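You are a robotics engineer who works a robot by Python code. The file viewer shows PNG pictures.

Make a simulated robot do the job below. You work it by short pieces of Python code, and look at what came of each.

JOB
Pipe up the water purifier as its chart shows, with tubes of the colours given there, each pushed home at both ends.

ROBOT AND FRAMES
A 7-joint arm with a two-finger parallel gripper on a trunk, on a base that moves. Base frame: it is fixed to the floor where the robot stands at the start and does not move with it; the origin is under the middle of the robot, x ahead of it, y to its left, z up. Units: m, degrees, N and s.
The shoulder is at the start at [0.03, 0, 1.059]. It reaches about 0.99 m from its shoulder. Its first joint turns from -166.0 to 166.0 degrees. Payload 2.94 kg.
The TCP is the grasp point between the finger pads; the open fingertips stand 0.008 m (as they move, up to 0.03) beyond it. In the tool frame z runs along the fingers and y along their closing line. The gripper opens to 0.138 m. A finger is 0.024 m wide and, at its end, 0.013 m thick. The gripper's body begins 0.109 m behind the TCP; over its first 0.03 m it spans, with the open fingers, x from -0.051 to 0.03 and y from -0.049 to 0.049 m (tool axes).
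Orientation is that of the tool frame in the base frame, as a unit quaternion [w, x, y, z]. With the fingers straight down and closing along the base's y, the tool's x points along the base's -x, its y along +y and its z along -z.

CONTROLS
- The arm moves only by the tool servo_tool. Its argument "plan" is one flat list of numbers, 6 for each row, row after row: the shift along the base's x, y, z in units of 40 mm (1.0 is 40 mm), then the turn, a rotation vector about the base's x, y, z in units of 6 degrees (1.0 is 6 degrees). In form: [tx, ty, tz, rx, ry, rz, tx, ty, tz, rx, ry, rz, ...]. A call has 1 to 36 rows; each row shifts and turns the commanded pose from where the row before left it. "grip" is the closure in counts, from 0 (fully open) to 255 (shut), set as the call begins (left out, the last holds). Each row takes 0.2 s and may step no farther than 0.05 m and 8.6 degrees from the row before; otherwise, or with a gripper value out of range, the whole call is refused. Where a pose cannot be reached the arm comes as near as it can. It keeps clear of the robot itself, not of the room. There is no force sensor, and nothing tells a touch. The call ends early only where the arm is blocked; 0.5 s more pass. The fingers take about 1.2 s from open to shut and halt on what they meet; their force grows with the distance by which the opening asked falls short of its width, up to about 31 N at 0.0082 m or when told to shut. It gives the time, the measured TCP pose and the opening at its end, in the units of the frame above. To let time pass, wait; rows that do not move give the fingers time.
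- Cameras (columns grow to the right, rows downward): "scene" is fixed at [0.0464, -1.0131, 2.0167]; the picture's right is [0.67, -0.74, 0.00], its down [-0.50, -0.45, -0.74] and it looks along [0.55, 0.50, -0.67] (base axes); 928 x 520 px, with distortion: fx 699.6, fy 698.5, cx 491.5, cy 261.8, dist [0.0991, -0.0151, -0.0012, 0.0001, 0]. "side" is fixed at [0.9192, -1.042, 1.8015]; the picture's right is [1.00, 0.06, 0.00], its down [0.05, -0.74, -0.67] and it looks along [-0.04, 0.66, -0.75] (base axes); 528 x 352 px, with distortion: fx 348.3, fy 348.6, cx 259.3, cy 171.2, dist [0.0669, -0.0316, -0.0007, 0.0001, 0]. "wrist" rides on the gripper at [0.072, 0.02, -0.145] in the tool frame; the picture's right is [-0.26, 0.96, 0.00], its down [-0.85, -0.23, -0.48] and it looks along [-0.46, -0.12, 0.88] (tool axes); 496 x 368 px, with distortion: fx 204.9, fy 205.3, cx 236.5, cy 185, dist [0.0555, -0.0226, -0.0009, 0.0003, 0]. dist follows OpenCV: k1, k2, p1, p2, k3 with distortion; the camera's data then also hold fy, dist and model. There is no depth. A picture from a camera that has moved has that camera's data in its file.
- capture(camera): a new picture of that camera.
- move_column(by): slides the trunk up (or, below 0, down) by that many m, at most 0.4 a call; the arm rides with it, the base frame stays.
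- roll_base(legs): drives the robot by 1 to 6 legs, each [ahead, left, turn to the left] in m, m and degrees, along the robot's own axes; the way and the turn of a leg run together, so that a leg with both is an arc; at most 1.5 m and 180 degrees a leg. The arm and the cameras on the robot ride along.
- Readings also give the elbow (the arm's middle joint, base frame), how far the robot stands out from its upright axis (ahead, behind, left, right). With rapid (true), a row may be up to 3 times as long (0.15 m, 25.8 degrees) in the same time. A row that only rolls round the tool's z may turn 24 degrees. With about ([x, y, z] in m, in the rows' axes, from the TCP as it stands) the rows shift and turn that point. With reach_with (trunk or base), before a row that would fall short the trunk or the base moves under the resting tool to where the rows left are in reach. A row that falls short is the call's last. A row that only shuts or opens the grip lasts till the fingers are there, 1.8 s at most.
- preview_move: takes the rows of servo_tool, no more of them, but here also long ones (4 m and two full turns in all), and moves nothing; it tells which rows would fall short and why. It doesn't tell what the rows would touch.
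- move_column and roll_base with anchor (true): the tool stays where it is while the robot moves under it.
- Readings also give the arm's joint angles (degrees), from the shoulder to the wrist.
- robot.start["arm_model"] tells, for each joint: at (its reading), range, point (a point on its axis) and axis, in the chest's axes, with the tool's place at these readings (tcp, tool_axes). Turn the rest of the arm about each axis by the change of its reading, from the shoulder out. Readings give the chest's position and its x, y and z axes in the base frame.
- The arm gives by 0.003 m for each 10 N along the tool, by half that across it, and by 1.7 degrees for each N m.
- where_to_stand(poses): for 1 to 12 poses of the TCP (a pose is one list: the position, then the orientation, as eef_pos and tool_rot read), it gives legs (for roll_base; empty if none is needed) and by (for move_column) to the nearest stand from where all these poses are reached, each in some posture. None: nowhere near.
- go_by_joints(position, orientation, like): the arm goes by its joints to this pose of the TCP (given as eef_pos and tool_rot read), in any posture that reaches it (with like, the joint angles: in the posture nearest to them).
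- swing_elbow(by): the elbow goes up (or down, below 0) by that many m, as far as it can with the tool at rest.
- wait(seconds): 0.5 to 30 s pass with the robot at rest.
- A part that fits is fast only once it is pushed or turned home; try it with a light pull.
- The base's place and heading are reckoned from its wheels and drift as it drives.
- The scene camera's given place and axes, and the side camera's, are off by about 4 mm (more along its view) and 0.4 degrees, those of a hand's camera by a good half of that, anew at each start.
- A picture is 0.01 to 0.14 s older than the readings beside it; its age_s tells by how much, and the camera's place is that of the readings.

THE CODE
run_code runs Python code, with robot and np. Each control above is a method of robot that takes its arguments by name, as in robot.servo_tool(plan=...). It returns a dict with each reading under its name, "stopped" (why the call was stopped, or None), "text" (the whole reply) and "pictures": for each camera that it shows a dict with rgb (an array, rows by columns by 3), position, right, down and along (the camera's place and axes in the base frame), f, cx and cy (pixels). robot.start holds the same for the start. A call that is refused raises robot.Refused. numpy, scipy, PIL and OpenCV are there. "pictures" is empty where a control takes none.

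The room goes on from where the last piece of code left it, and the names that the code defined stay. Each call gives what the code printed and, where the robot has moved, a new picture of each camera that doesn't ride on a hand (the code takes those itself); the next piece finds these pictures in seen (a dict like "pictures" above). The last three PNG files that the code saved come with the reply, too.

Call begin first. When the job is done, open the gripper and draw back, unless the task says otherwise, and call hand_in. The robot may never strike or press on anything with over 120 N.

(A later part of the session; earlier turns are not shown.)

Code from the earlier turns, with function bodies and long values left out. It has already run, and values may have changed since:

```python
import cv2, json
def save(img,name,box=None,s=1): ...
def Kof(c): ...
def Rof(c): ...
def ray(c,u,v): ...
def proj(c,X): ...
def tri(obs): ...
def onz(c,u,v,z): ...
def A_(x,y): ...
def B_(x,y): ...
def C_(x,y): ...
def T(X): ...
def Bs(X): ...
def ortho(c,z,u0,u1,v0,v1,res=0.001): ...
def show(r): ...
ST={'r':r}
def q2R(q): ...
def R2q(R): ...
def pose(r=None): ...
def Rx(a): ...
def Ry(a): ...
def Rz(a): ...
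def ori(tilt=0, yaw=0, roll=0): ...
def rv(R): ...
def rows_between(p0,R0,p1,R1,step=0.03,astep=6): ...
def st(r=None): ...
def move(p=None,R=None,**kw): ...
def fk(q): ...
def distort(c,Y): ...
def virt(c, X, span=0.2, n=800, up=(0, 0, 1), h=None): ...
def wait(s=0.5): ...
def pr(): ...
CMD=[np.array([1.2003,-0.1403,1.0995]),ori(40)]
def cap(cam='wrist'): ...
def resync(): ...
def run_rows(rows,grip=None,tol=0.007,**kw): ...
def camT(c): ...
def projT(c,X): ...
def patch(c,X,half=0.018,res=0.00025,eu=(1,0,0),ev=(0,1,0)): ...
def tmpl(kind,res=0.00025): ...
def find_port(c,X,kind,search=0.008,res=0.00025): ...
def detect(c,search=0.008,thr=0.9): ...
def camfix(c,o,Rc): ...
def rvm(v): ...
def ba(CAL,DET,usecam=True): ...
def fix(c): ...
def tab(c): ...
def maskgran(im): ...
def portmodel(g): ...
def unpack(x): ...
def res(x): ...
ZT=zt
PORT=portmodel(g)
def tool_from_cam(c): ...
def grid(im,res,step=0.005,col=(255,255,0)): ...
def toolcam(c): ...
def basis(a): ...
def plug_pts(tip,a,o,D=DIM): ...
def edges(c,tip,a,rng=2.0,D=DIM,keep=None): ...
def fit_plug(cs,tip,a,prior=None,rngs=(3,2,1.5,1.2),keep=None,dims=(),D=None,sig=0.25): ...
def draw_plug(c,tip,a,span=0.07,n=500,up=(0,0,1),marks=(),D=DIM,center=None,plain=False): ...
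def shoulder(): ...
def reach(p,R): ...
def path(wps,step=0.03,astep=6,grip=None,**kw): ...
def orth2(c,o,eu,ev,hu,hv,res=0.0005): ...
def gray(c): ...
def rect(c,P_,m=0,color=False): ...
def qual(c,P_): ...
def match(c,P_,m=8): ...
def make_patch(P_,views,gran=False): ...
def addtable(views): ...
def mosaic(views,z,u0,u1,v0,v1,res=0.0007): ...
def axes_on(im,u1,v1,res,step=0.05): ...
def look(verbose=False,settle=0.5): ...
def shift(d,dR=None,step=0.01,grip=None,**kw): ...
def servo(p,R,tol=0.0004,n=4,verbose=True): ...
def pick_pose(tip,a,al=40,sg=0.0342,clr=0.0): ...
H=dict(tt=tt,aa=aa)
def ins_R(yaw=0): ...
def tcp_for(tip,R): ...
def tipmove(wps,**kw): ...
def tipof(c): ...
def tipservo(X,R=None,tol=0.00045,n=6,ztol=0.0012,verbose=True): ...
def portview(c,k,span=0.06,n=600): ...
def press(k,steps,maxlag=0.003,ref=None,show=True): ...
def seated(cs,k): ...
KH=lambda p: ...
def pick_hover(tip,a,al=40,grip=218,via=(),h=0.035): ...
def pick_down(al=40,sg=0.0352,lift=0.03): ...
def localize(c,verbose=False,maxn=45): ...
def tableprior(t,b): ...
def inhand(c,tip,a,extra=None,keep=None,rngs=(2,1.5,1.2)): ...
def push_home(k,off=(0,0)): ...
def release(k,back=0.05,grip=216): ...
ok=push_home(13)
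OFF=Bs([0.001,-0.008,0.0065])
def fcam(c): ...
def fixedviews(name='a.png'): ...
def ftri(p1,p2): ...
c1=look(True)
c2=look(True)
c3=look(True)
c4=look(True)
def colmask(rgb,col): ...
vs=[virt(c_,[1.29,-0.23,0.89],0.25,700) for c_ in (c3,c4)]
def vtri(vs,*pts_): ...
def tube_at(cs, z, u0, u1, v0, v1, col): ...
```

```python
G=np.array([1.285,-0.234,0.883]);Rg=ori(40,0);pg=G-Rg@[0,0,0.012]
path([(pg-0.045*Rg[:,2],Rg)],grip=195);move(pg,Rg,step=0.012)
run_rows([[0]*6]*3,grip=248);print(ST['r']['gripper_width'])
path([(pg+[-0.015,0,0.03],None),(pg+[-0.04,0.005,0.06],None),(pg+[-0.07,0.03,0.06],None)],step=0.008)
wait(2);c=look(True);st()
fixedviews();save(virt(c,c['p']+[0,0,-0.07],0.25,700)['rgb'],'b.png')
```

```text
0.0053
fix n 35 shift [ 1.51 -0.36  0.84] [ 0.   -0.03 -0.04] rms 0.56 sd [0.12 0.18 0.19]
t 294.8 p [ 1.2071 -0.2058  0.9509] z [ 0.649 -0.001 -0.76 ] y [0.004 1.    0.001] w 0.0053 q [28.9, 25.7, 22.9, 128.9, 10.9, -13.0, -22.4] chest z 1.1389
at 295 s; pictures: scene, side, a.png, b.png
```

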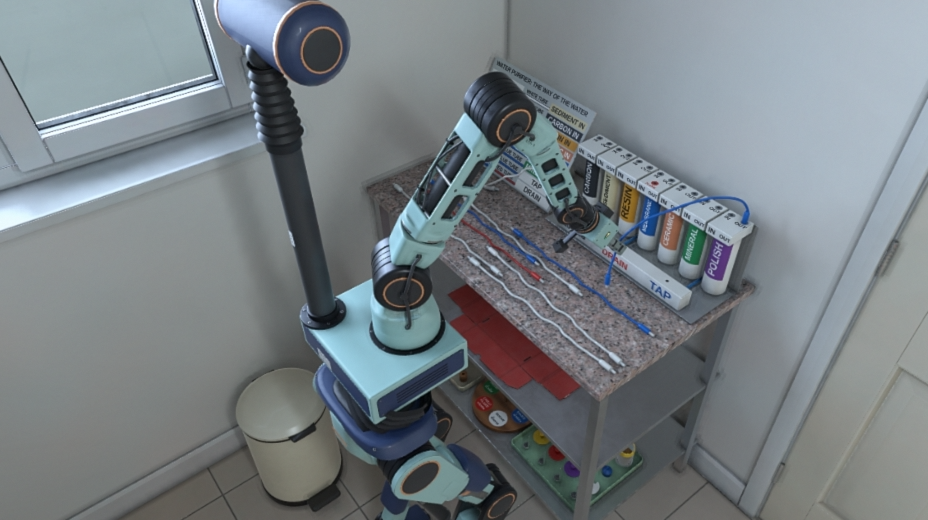

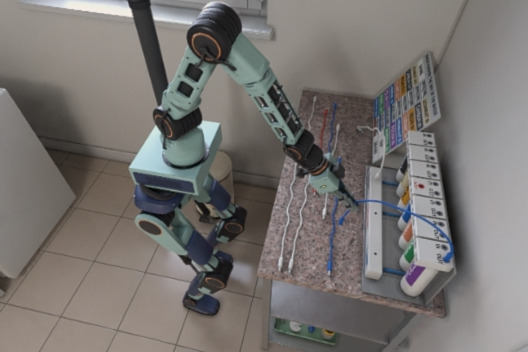

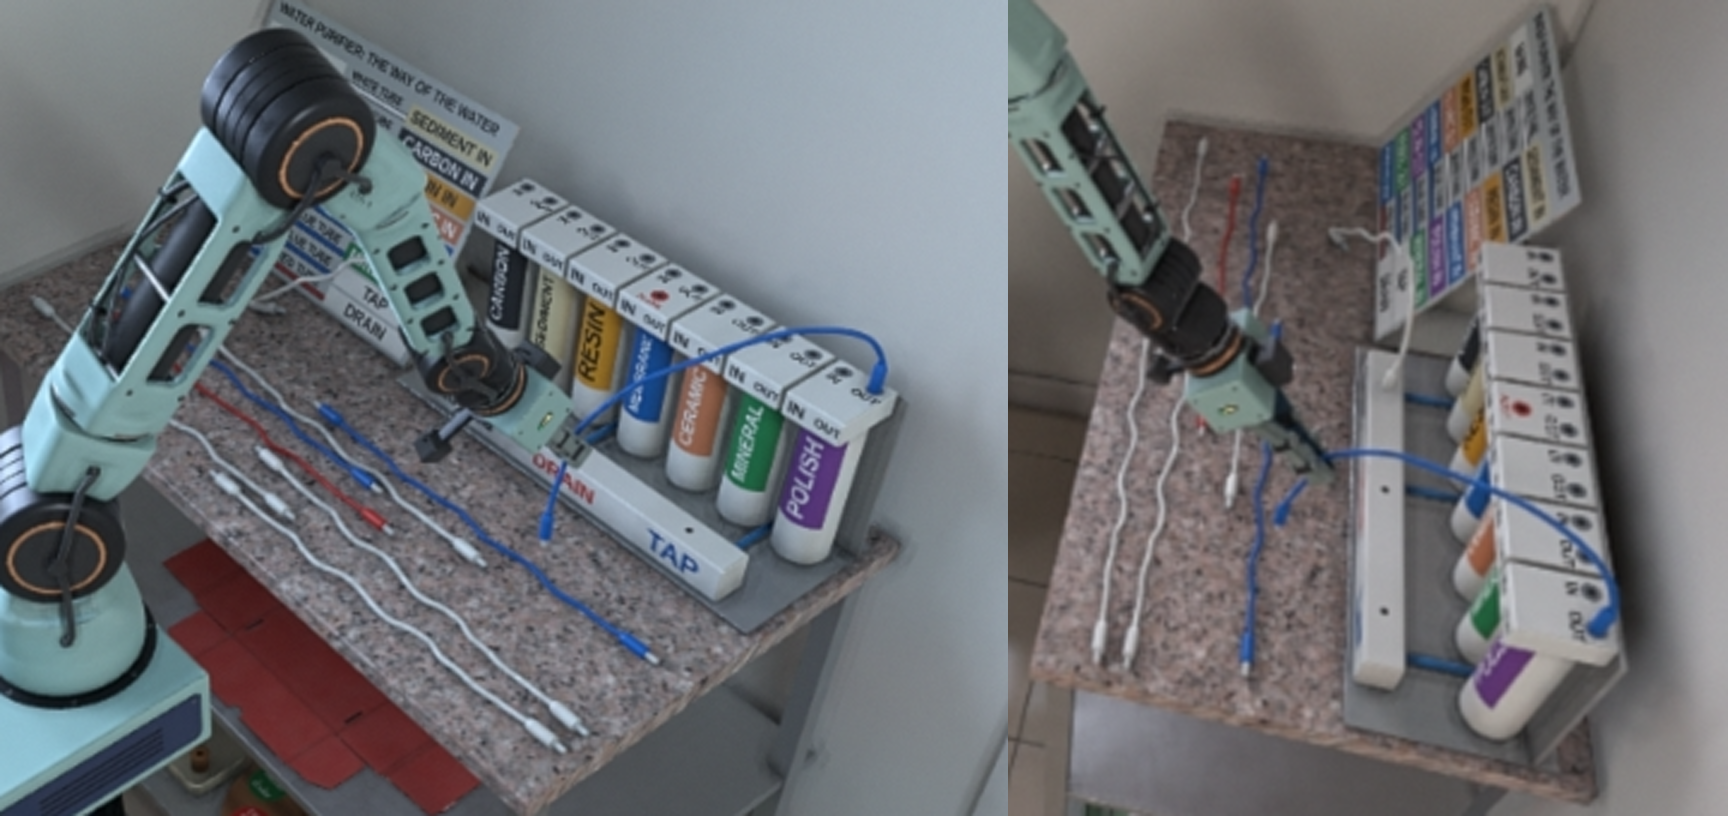

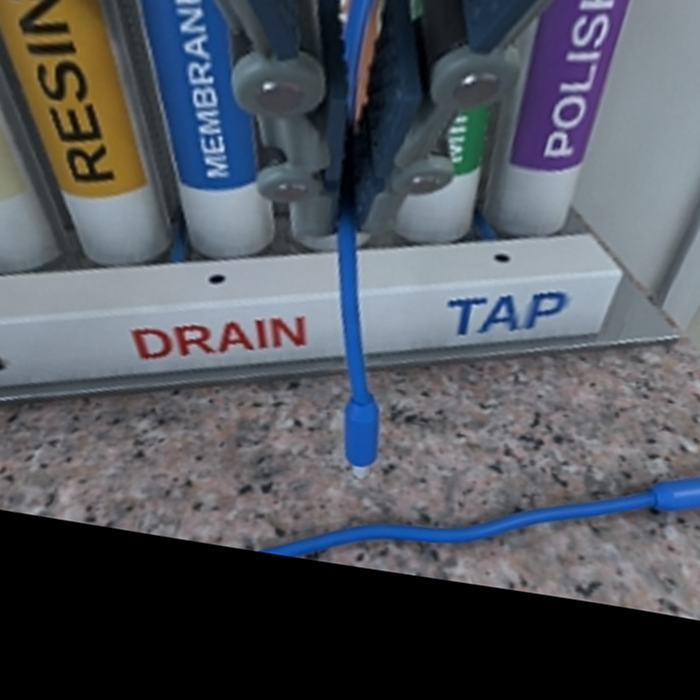

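```python
X,e=ftri((545,525),(1282,515));print(X,e)
v=virt(c,c['p']+[0,0,-0.07],0.25,700);o,d=ray(v,361,431);o=T(o);d=T(d);X2=o+d*(np.linalg.norm(X-o));print(X2)
vert=lambda t,b:[b[0]/0.01,b[1]/0.01]
t,b,info=fit_plug([c],X2-[0,0,0.029],[0,0,-1],prior=vert,rngs=(4,3,2,1.2));print(t,b,info['rms'],info['sd'])
im1=draw_plug(c,t,b,0.1,500)
def laydown(t,tgt,phi,extra=0.004):
    p0=CMD[0]+np.array([tgt[0]-t[0],tgt[1]-t[1],0]);w=[(p0,None)]
    p1=p0+[0,0,ZT+0.001-t[2]];w.append((p1,None));dv=-np.array([np.cos(np.radians(phi)),np.sin(np.radians(phi)),0])
    w.append((p1+dv*0.004+[0,0,-0.002],None))
    for th in np.radians([15,30,45,60,72,83]): w.append((p1+dv*0.0465*np.sin(th)+[0,0,0.0465*(np.cos(th)-1)-0.002],None))
    w.append((w[-1][0]+[0,0,-extra],None));path(w,step=0.005)
laydown(t,[1.198,-0.205],125)
c=look(True);im2=grid(patch(c,[1.21,-0.22,ZT+0.0065],0.05,0.0002)[0],0.0002,0.01)[:500,:500]
run_rows([[0]*6]*3,grip=200);wait(1);shift(-0.05*CMD[1][:,2],step=0.012);c=look(True)
im3=grid(patch(c,[1.21,-0.22,ZT+0.0065],0.05,0.0002)[0],0.0002,0.01)[:500,:500]
save(np.hstack([im1,im2,im3]),'b.png');fixedviews();
```

```text
[ 1.1945 -0.2082  0.8515] [0.0012, 0.0012]
[ 1.1946 -0.209   0.8517]
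[ 1.1969 -0.2095  0.8213] [-0.0046 -0.0048 -1.    ] 0.6852105717133249 [0.7415 0.1848 1.0886 0.2309 0.1731]
fix n 26 shift [0.39 0.36 1.19] [-0.01 -0.02 -0.  ] rms 0.64 sd [0.11 0.14 0.14]
fix n 38 shift [ 0.56  1.28 -0.42] [ 0.   -0.02 -0.04] rms 0.70 sd [0.09 0.16 0.16]
at 304 s; pictures: scene, side, b.png, a.png
```

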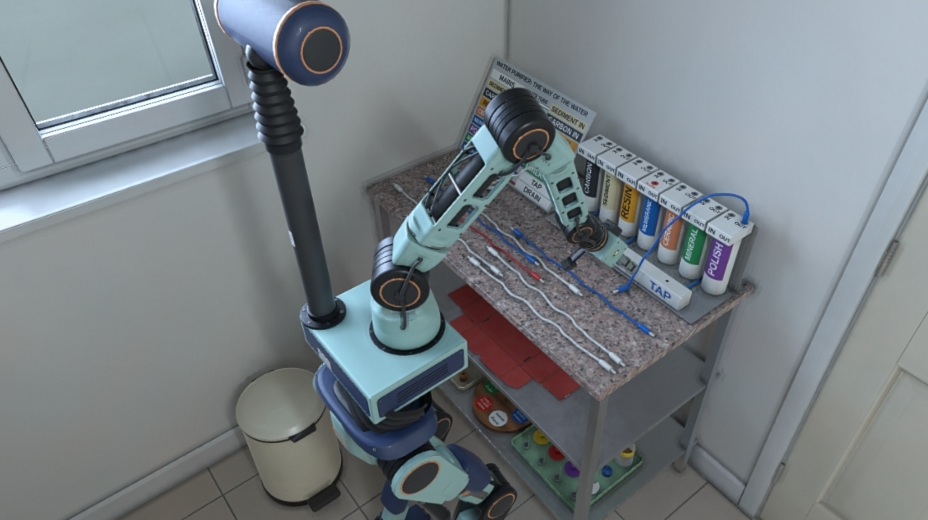

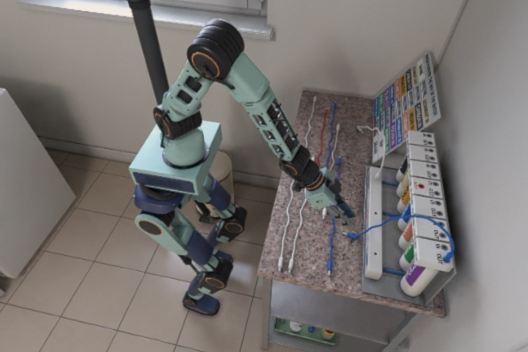

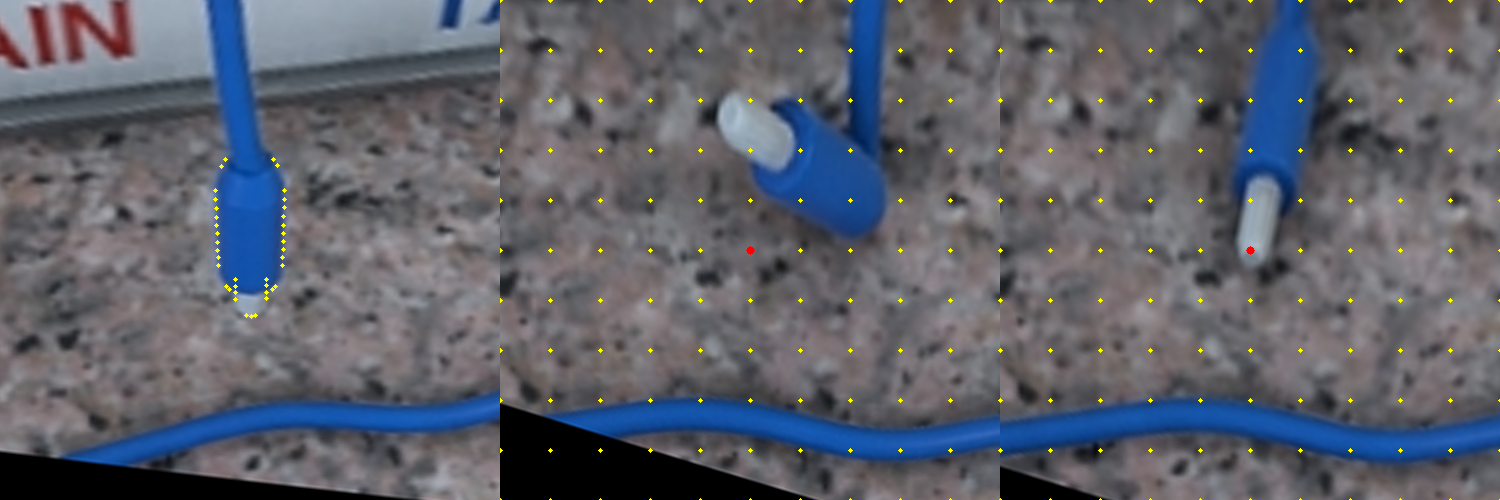

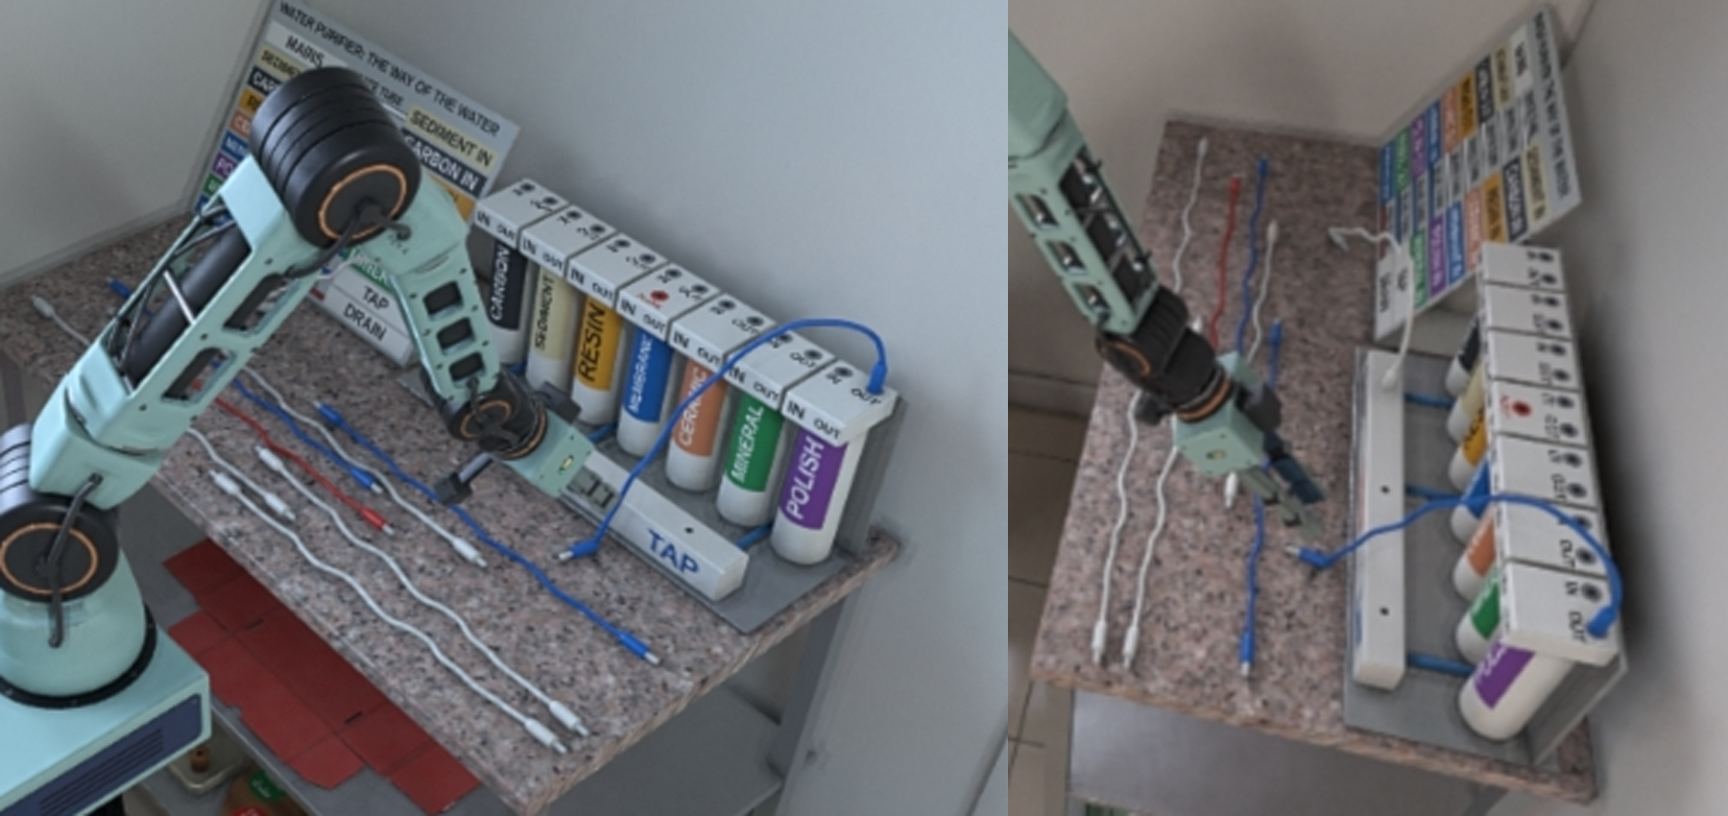

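```python
cs=[c]
move([1.17,-0.24,0.885],ori(0,0),grip=100);cs.append(look(True))
move([1.18,-0.21,0.88],ori(10,-50));cs.append(look(True))
move([1.18,-0.26,0.88],ori(10,45));cs.append(look(True))
vs=[virt(c_,[1.225,-0.225,0.812],0.1,400) for c_ in cs]
save(np.hstack([v['rgb'] for v in vs]),'b.png')
```

```text
fix n 45 shift [-0.84  1.12 -0.65] [ 0.    0.01 -0.03] rms 0.54 sd [0.14 0.16 0.09]
fix n 47 shift [-2.06 -0.65  0.25] [-0.02 -0.01 -0.04] rms 0.69 sd [0.15 0.14 0.09]
fix n 44 shift [0.4  0.83 0.2 ] [ 0.    0.01 -0.02] rms 0.56 sd [0.14 0.14 0.12]
at 313 s; pictures: scene, side, b.png
```

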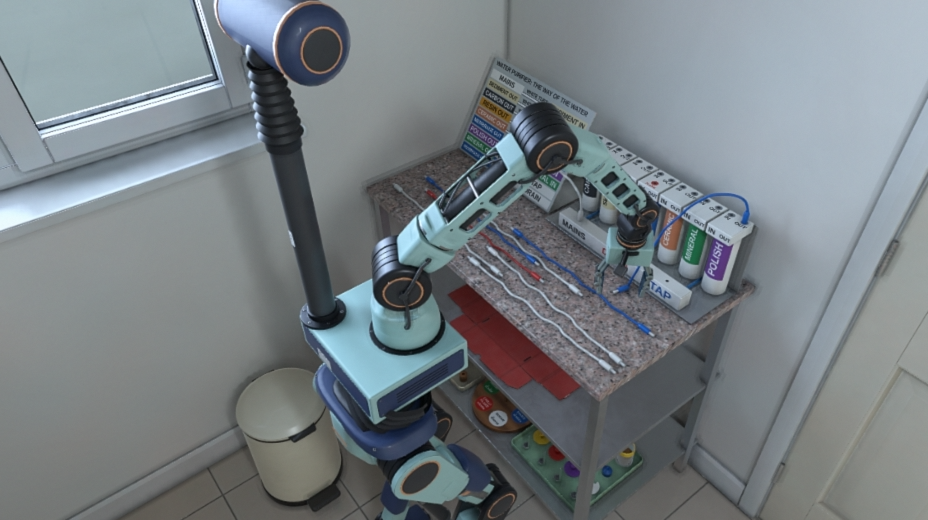

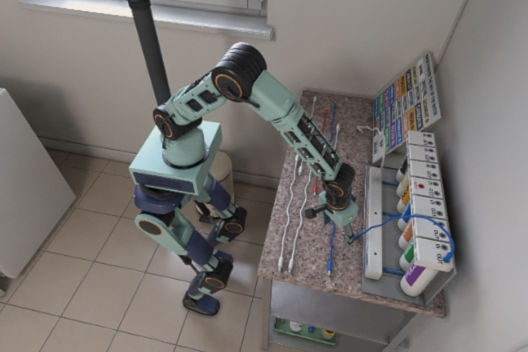

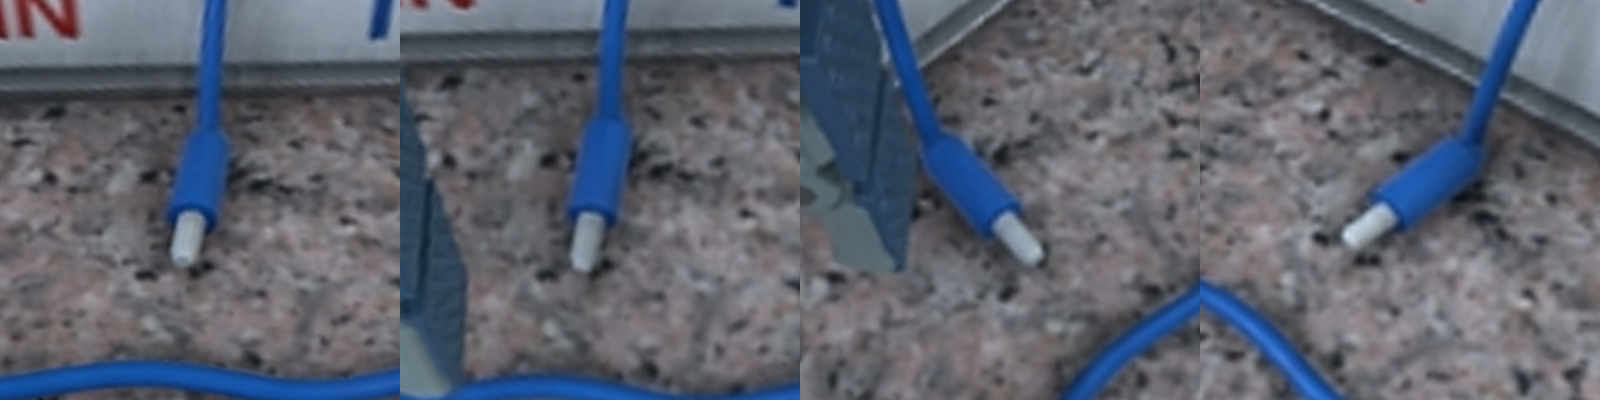

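```python
tp,e1=vtri(vs,(184,258),(585,264),(1037,255),(1350,238));hg,e2=vtri(vs,(209,135),(610,122),(932,145),(1472,150));print(tp,e1,hg,e2)
a0=(tp-hg)/np.linalg.norm(tp-hg)
t,b,info=fit_plug(cs,tp,a0);print(t,b,info['rms'],info['sd'],'h',t[2]-ZT,(t-0.037*b)[2]-ZT)
save(np.hstack([draw_plug(c_,t,b,0.08,400) for c_ in cs]),'b.png')
for z in (0.83,0.85,0.87,0.89,0.91): print(tube_at(cs[:1]+cs[2:],z,1.22,1.36,-0.28,-0.19,'blue'))
print(ftri((690,400),(1465,497)),ftri((790,324),(1540,503)))
```

```text
[ 1.209  -0.2208  0.8092] [0.0003, 0.0003, 0.0003, 0.0008] [ 1.2528 -0.2283  0.8071] [0.0007, 0.0007, 0.0004, 0.0003]
[ 1.209  -0.2201  0.808 ] [-0.9824  0.1867  0.0088] 0.9555506710905842 [0.1182 0.078  0.1741 0.1612 0.1897] h 0.006210881356421227 0.005883933411637288
(array([ 1.2605, -0.229 ,  0.83  ]), array([0.0032, 0.0012, 0.    ]), np.int64(180))
(array([ 1.2693, -0.2314,  0.85  ]), array([0.0029, 0.0012, 0.    ]), np.int64(148))
(array([ 1.2748, -0.2343,  0.87  ]), array([0.0024, 0.0011, 0.    ]), np.int64(119))
(array([ 1.2798, -0.237 ,  0.89  ]), array([0.0032, 0.0015, 0.    ]), np.int64(196))
(array([ 1.2872, -0.2405,  0.91  ]), array([0.0014, 0.0008, 0.    ]), np.int64(20))
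(array([ 1.3487, -0.2342,  0.9609]), [0.0061, 0.0061]) (array([ 1.3706, -0.3115,  1.0813]), [0.001, 0.001])
at 313 s; pictures: b.png
```

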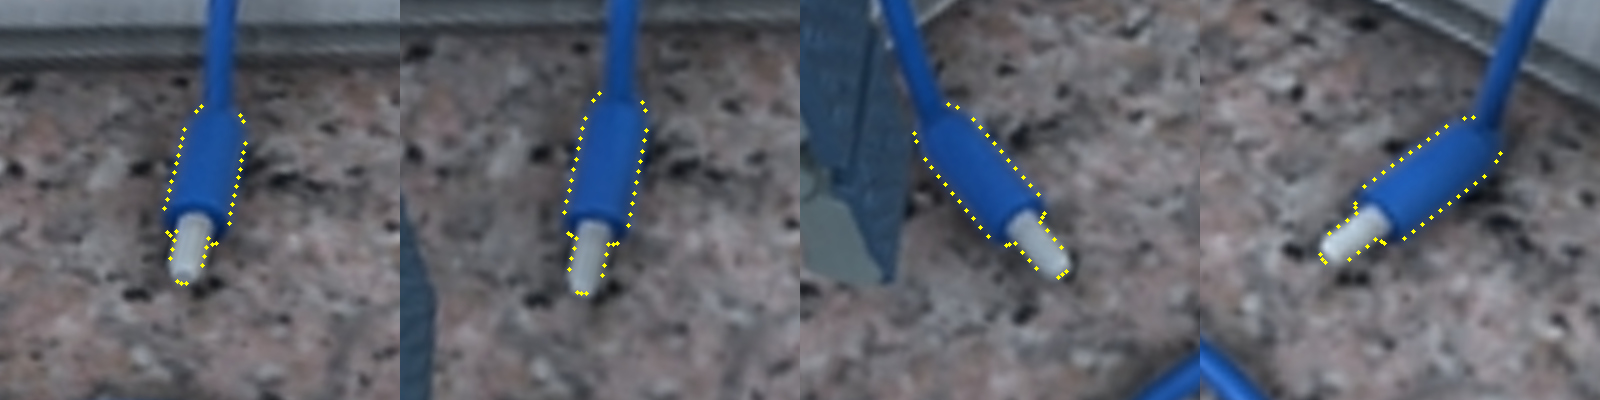

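```python
def pick_pose(tip,a,al=40,sg=None,clr=-0.0014):
    yaw=np.degrees(np.arctan2(a[1],a[0]))-180;yaw=(yaw+180)%360-180
    R=ori(-al,yaw);s_,c_=np.sin(np.radians(al)),np.cos(np.radians(al))
    n_=np.array([-s_,0,c_]);ax=np.array([c_,0,s_])
    h=0.012*s_+0.0285*c_+clr-0.0065
    tt=n_*h+ax*(ax@[0.012,0,0.0275]+0.0165)
    return np.array(tip)-R@tt,R
path([([1.17,-0.23,0.89],ori(0,0))],grip=210)
c=pick_hover(t,b,12,grip=210,via=[([1.20,-0.225,0.885],ori(-5,-10))],h=0.025);st();fixedviews();
```

```text
fix n 44 shift [-1.21  0.75 -0.09] [ 0.02  0.09 -0.08] rms 0.69 sd [0.25 0.16 0.08]
plug [ 1.2088 -0.2203  0.8085] [-0.9865  0.1637  0.0053] rms 0.81 [39]
t 317.3 p [ 1.2434 -0.2289  0.8562] z [-0.199  0.036 -0.979] y [ 0.184  0.983 -0.001] w 0.0239 q [5.7, 59.6, -4.2, 64.8, 4.3, 67.4, 0.8] chest z 1.1389
at 317 s; pictures: scene, side, b.png, a.png
```

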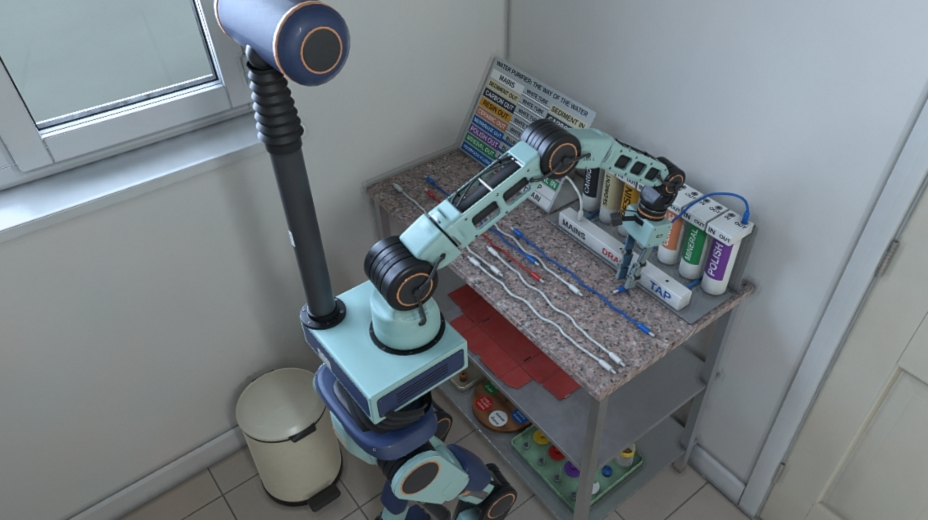

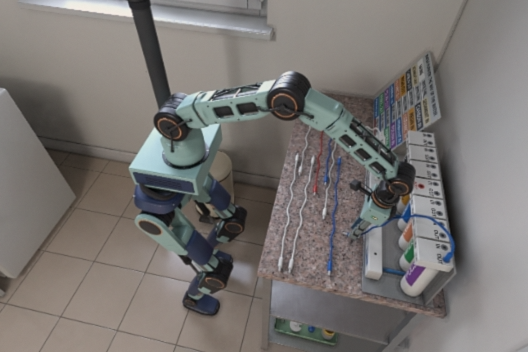

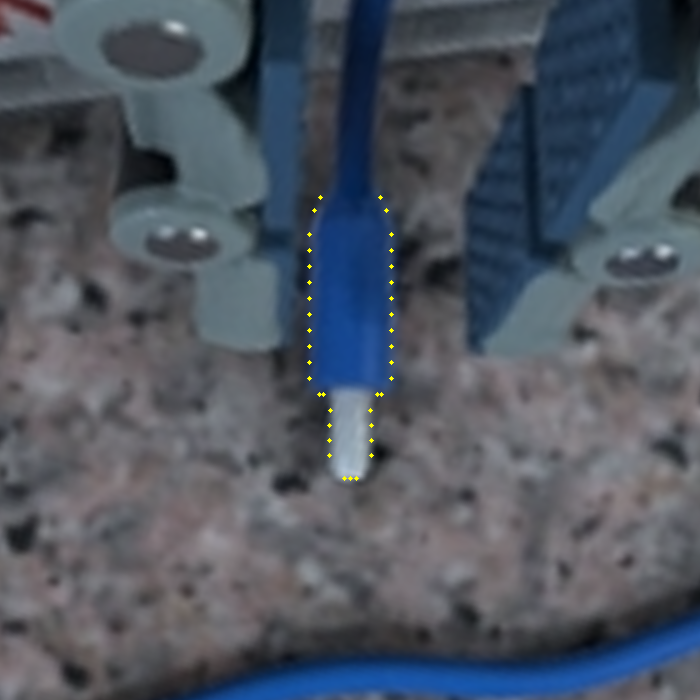

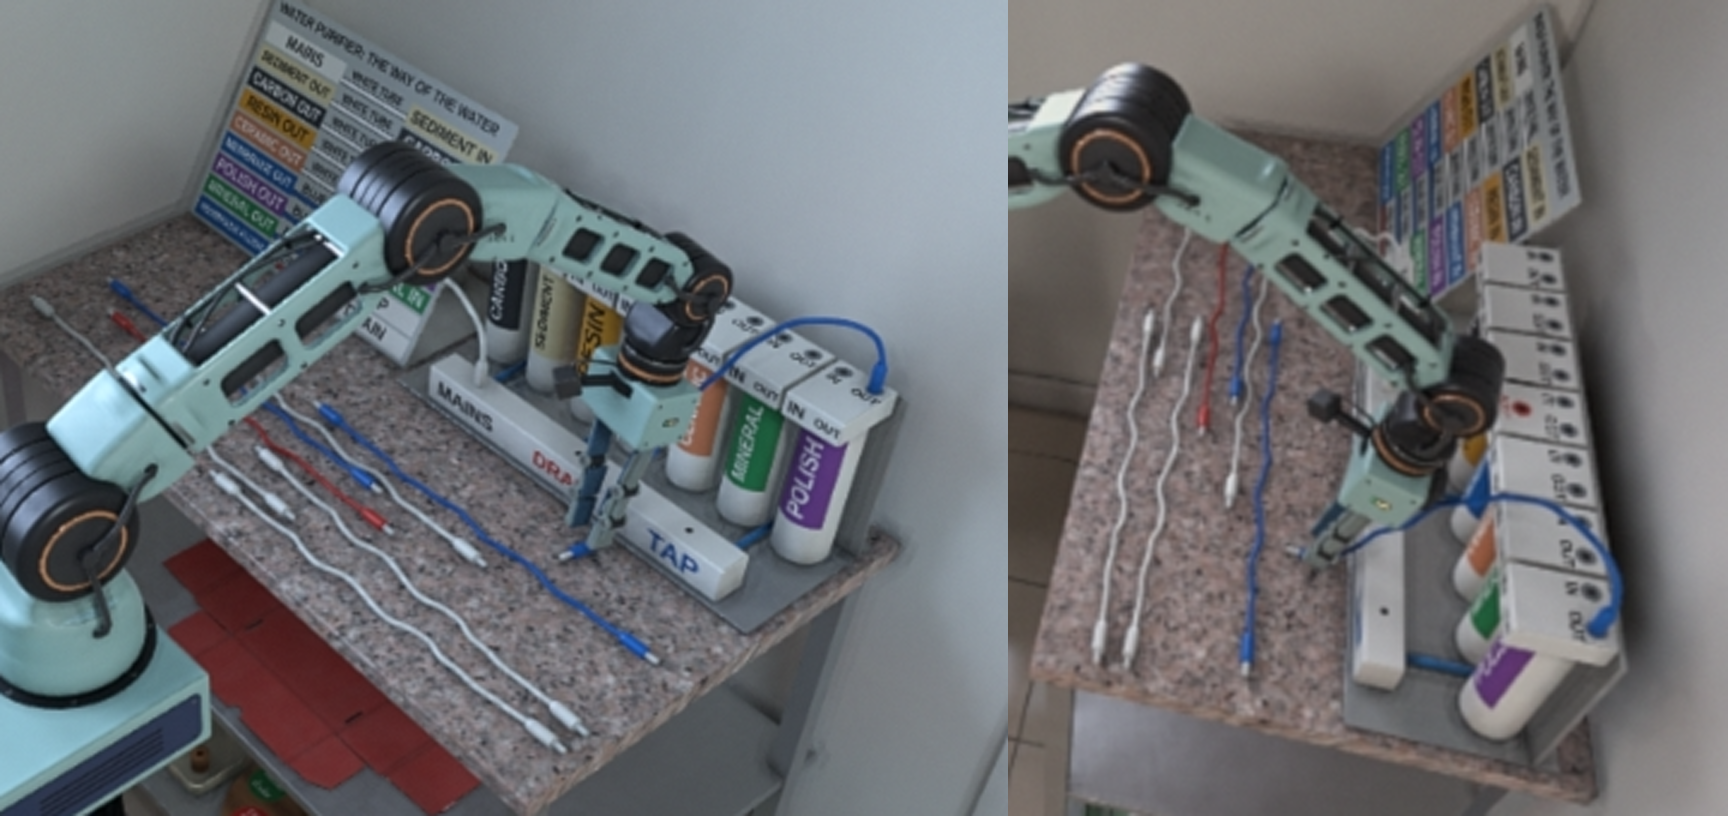

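```python
def pick_down(al=40,lift=0.03,side=0.0):
    tip,a=ST['plug']
    def tgt(tip,a):
        a=np.array([a[0],a[1],0]);a/=np.linalg.norm(a);pp,Rp=pick_pose([tip[0],tip[1],ZT+0.0065],a,al);return pp+side*Rp[:,1],Rp
    pp,Rp=tgt(tip,a)
    c=ST['c'];shift(pp+[0,0,0.016]-c['p'],rvm(rv(Rp@c['R'].T)),step=0.012)
    c=look();shift(pp+[0,0,0.005]-c['p']);c=look()
    t2,a2,info=fit_plug([c],tip,a,prior=tableprior,rngs=(3,2,1.2));print('moved',((t2-tip)*1000).round(1),'rms %.2f'%info['rms'])
    if np.linalg.norm(t2-tip)>0.003 or info['rms']>1.2:
        save(draw_plug(c,t2,a2,0.09,600,up=-a2),'b.png');ST['plug']=(t2,a2);raise RuntimeError('plug moved')
    tip,a=t2,a2;pp,_=tgt(tip,a)
    shift(pp-c['p']);c=look()
    print('down',((c['p']-pp)*1000).round(2))
    if c['p'][2]-pp[2]>0.0006:
        shift([0,0,-0.001]);c=look();print('down',((c['p']-pp)*1000).round(2))
    im0=draw_plug(c,tip,a,0.07,500,up=-a)
    if c['p'][2]-pp[2]>0.002: save(im0,'b.png');raise RuntimeError('held up')
    run_rows([[0]*6]*3,grip=255);c=look();ST['cg']=c
    t,b,tt,aa,info=inhand(c,tip,a,tableprior,KH);H.update(tt=tt,aa=aa)
    print('w',c['w'],'tt',tt,'alpha %.1f'%np.degrees(np.arctan2(aa[2],aa[0])),aa,'rms %.2f'%info['rms'],info['n'],'tip beyond fingers %.1f'%(1000*(aa@(tt-[0.012,0,0.0275]))))
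    im1=draw_plug(c,t,b,0.07,500,up=-b)
    shift([0,0,lift],step=0.015);c=look();t,b=tipof(c)
    save(np.hstack([im0,im1,draw_plug(c,t,b,0.07,500,up=-b)]),'b.png')
pick_down(12,0.02)
```

```text
moved [0.2 0.  0. ] rms 0.74
down [-0.62 -0.74  0.09]
w 0.0119 tt [0.0281 0.0005 0.0287] alpha 11.5 [ 0.9798 -0.0123  0.1996] rms 0.63 [26] tip beyond fingers 16.0
at 324 s; pictures: scene, side, b.png
```

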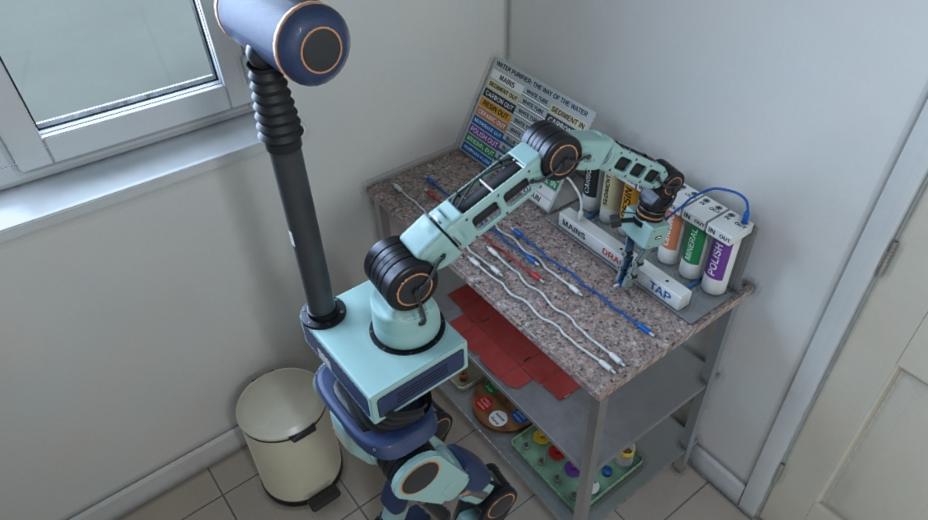

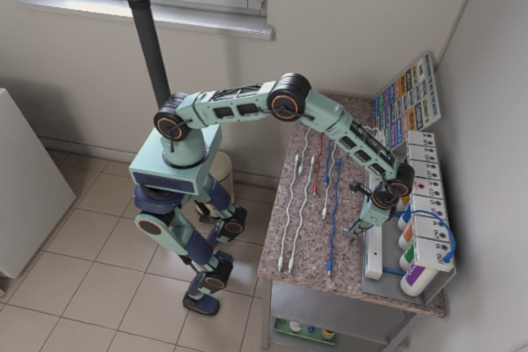

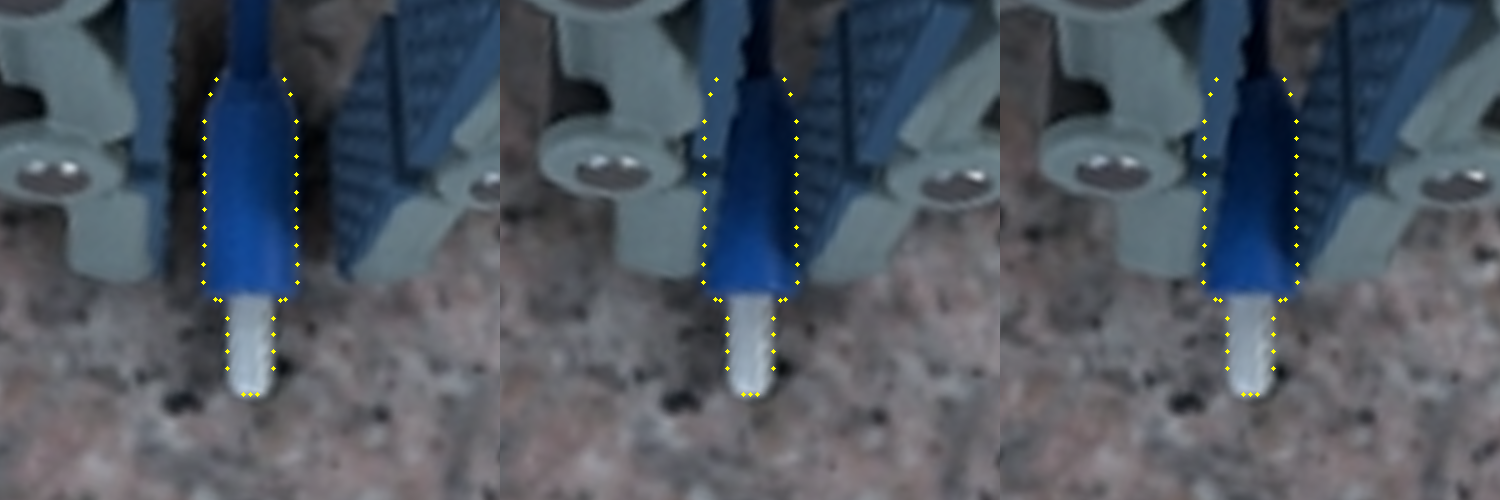

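```python
Ri=ins_R();k=10
tipmove([([1.20,-0.22,0.93],ori(15,0)),([1.27,-0.23,1.03],ori(55,0)),([1.34,-0.25,1.045],Ri)],step=0.02,astep=5);st()
fixedviews('b.png')
tipmove([(PORT[k]+[0,0,0.02],Ri)],step=0.015);st()
c=tipservo(PORT[k]+[0,0,0.01],tol=0.001)
fixedviews();save(np.hstack([cv2.resize(c['rgb'][::-1,::-1],(809,600),interpolation=cv2.INTER_CUBIC),portview(c,k)]),'c.png')
```

```text
t 328.2 p [ 1.3182 -0.2551  1.0784] z [ 0.981  0.003 -0.192] y [-0.     1.     0.014] w 0.0119 q [56.3, 42.4, 49.1, 123.5, -10.1, -47.2, -25.5] chest z 1.1389 
t 330.2 p [ 1.4071 -0.2774  1.0682] z [ 0.981  0.003 -0.195] y [-0.     1.     0.014] w 0.0119 q [49.2, 51.4, 46.0, 104.5, -11.0, -37.7, -27.3] chest z 1.1385 
 tip e [ -2.06   3.   -10.2 ] [-0.16  0.32  0.  ] n 4 [0.15 0.1  0.1 ]
 tip e [-0.26  0.46 -0.4 ] [-0.15  0.31  0.  ] n 5 [0.14 0.11 0.1 ]
at 332 s; pictures: scene, side, b.png, a.png, c.png
```

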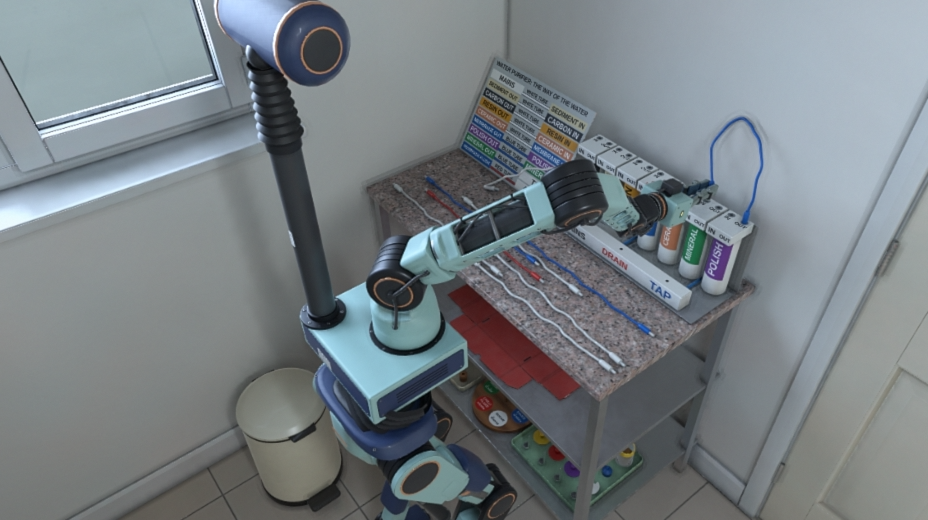

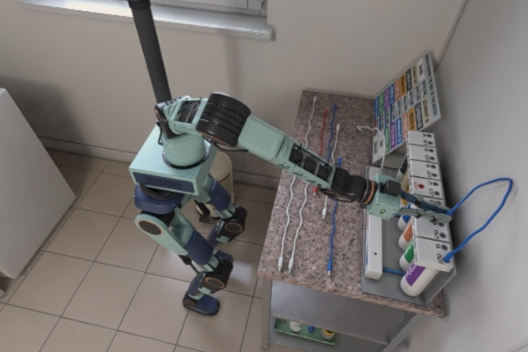

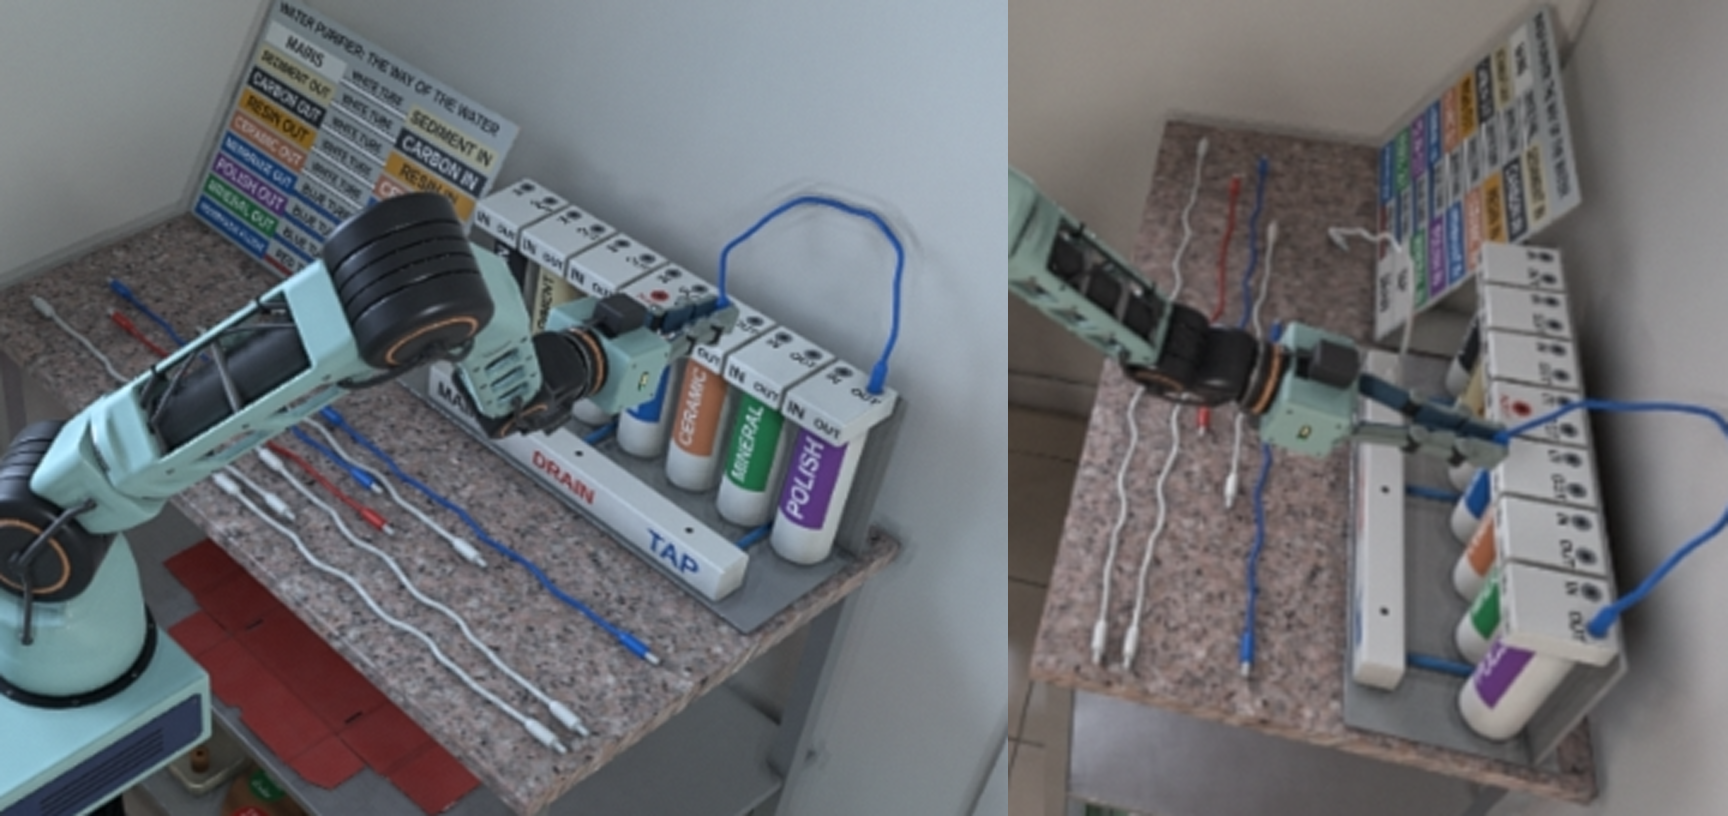

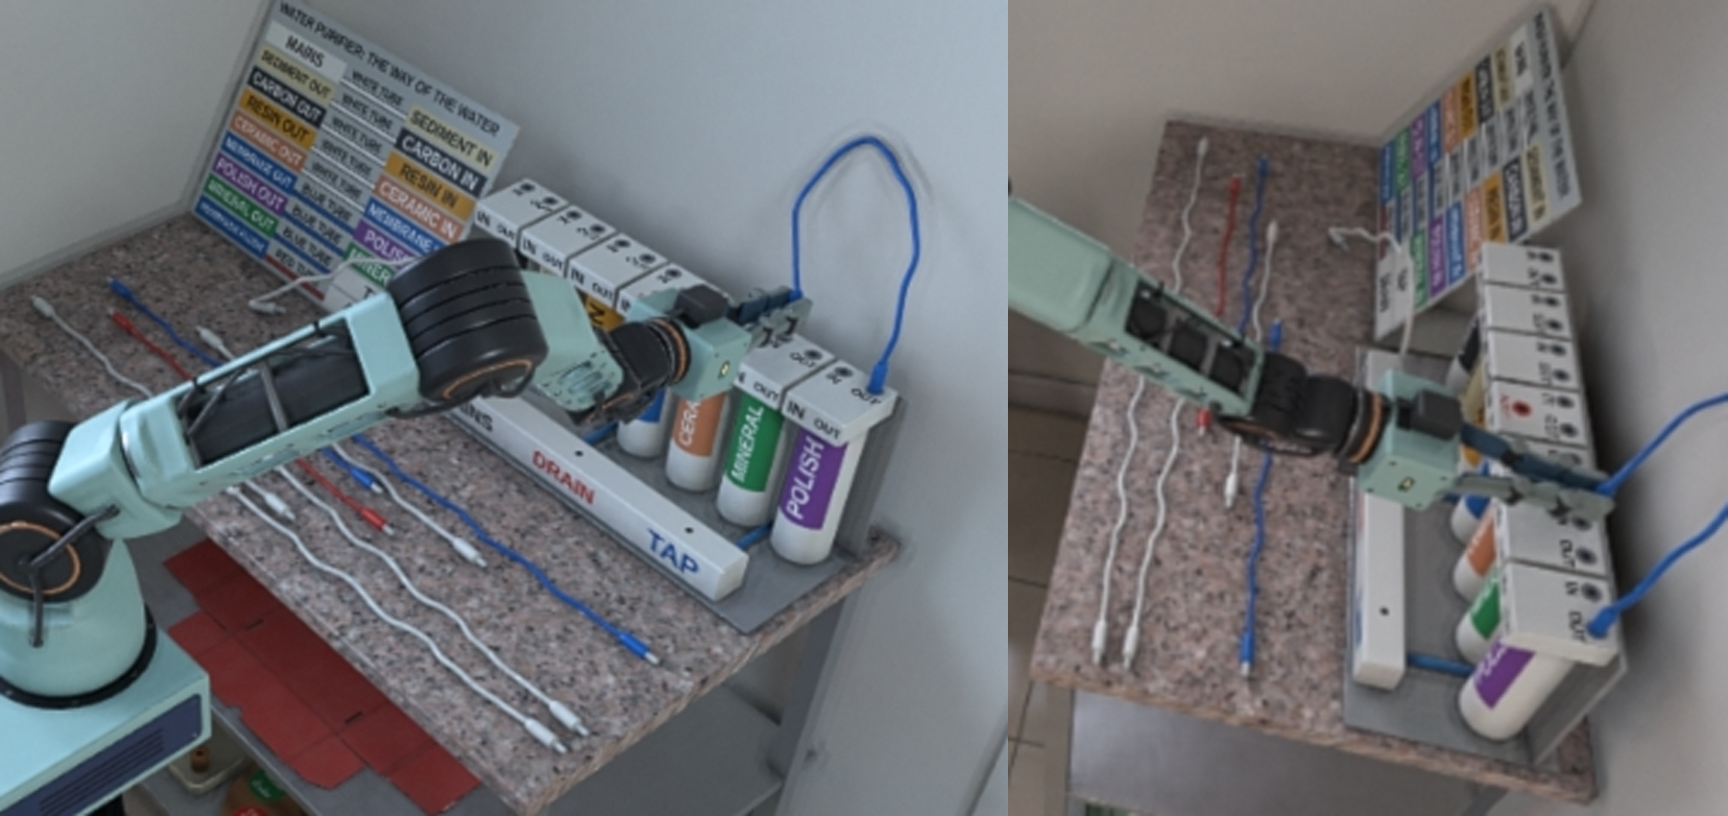

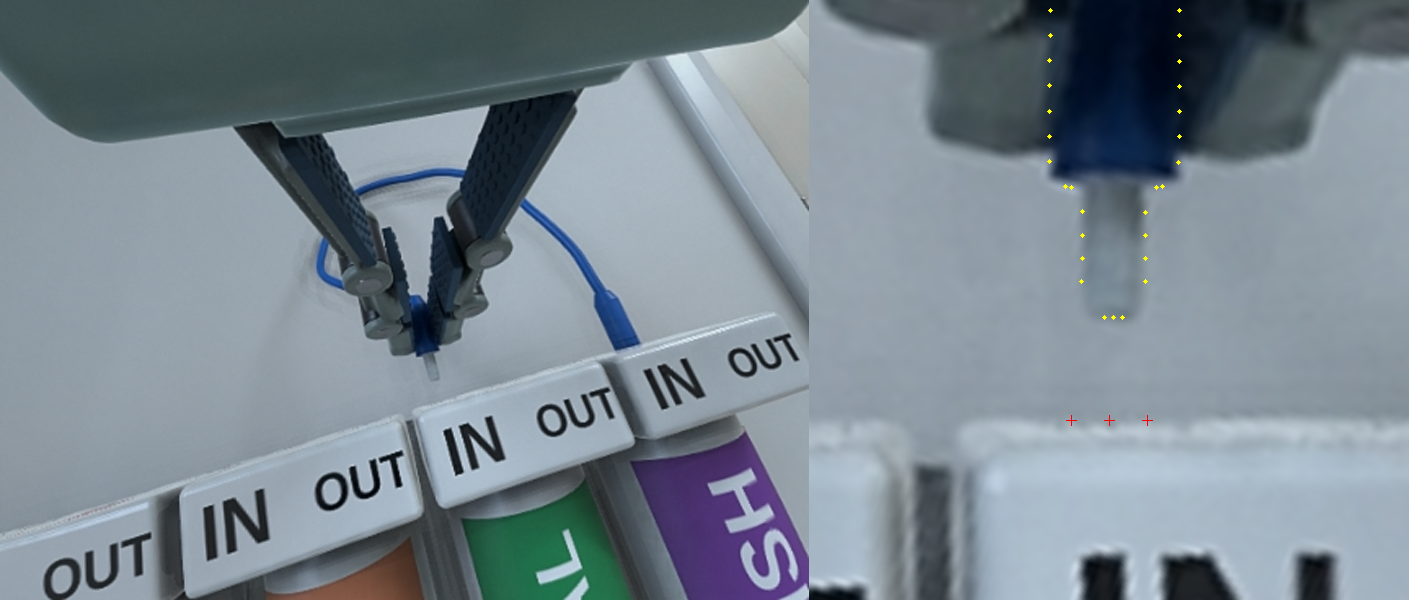

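```python
def push_home(k,off=(0,0)):
    c=tipservo(PORT[k]+[off[0],off[1],0.0028],verbose=False);t,b=tipof(c);print('start',((t-PORT[k])*1000).round(2),'n',c['nfix'],c['sd'].round(2))
    ref=t[2]-CMD[0][2];ST['pref']=ref;ims=[portview(c,k,0.06,400)];log=[]
    def step(dz,keep=False):
        shift([0,0,-dz],tol=0.016);c=look();t,b=tipof(c);lag=t[2]-CMD[0][2]-ref;d=PORT[k][2]-t[2]
        log.append('%.1f/%.1f(%.1f,%.1f;%d)'%(d*1000,lag*1000,*((t-PORT[k])[:2]*1000),c['nfix']))
        if keep: ims.append(portview(c,k,0.06,400))
        return d,lag
    def fin():
        print(' depth/lag:',' '.join(log));ii=ims[-6:];ii+=[np.zeros_like(ii[0])]*(-len(ii)%3)
        save(np.vstack([np.hstack(ii[i:i+3]) for i in range(0,len(ii),3)]),'c.png')
    dp=0
    for i in range(18):
        d,lag=step(0.002,i in(1,3))
        if d<0.003 and lag>0.003:
            ims.append(portview(ST['c'],k,0.06,400));step(-0.007,True);fin();print('MISSED');return False
        if (lag>0.006 and d>0.0128 and d-dp<0.0009) or lag>0.0105: break
        dp=d
    ims.append(portview(ST['c'],k,0.06,400));dmax=d
    if d<0.0128: step(-lag+0.001,True);fin();print('NOT HOME');return False
    step(-lag);d2,lag=step(-0.0028,True)
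    d3,lag=step(0.0045-lag);d4,lag=step(-lag+0.0003,True);fin()
    print('home %.2f, under the pull %.2f, w %.4f'%(dmax*1000,d2*1000,ST['c']['w']));return True
ok=push_home(10)
```

```text
start [-0.3   0.09  2.82] n 5 [0.12 0.1  0.09]
 depth/lag: -1.3/0.5(0.4,-0.5;7) 0.8/0.4(0.4,-0.5;7) 2.5/0.6(-0.6,-0.1;7) 3.7/1.5(-0.6,-0.1;7) 4.5/2.7(-0.6,-0.1;7) 7.1/2.1(-0.6,-0.1;7) 7.6/3.6(-0.6,-0.1;7) 8.2/5.0(-0.6,-0.1;7) 8.7/6.4(-0.6,-0.1;7) 9.7/7.5(-0.5,-0.1;6) 13.2/6.0(-0.5,-0.1;6) 13.9/7.3(-0.5,-0.1;7) 14.0/-0.1(-0.6,-0.0;7) 13.8/-2.7(-0.7,-0.0;7) 13.2/5.1(-0.5,-0.1;7) 13.1/0.4(-0.6,-0.1;7)
home 13.87, under the pull 13.81, w 0.0119
at 349 s; pictures: scene, side, c.png
```

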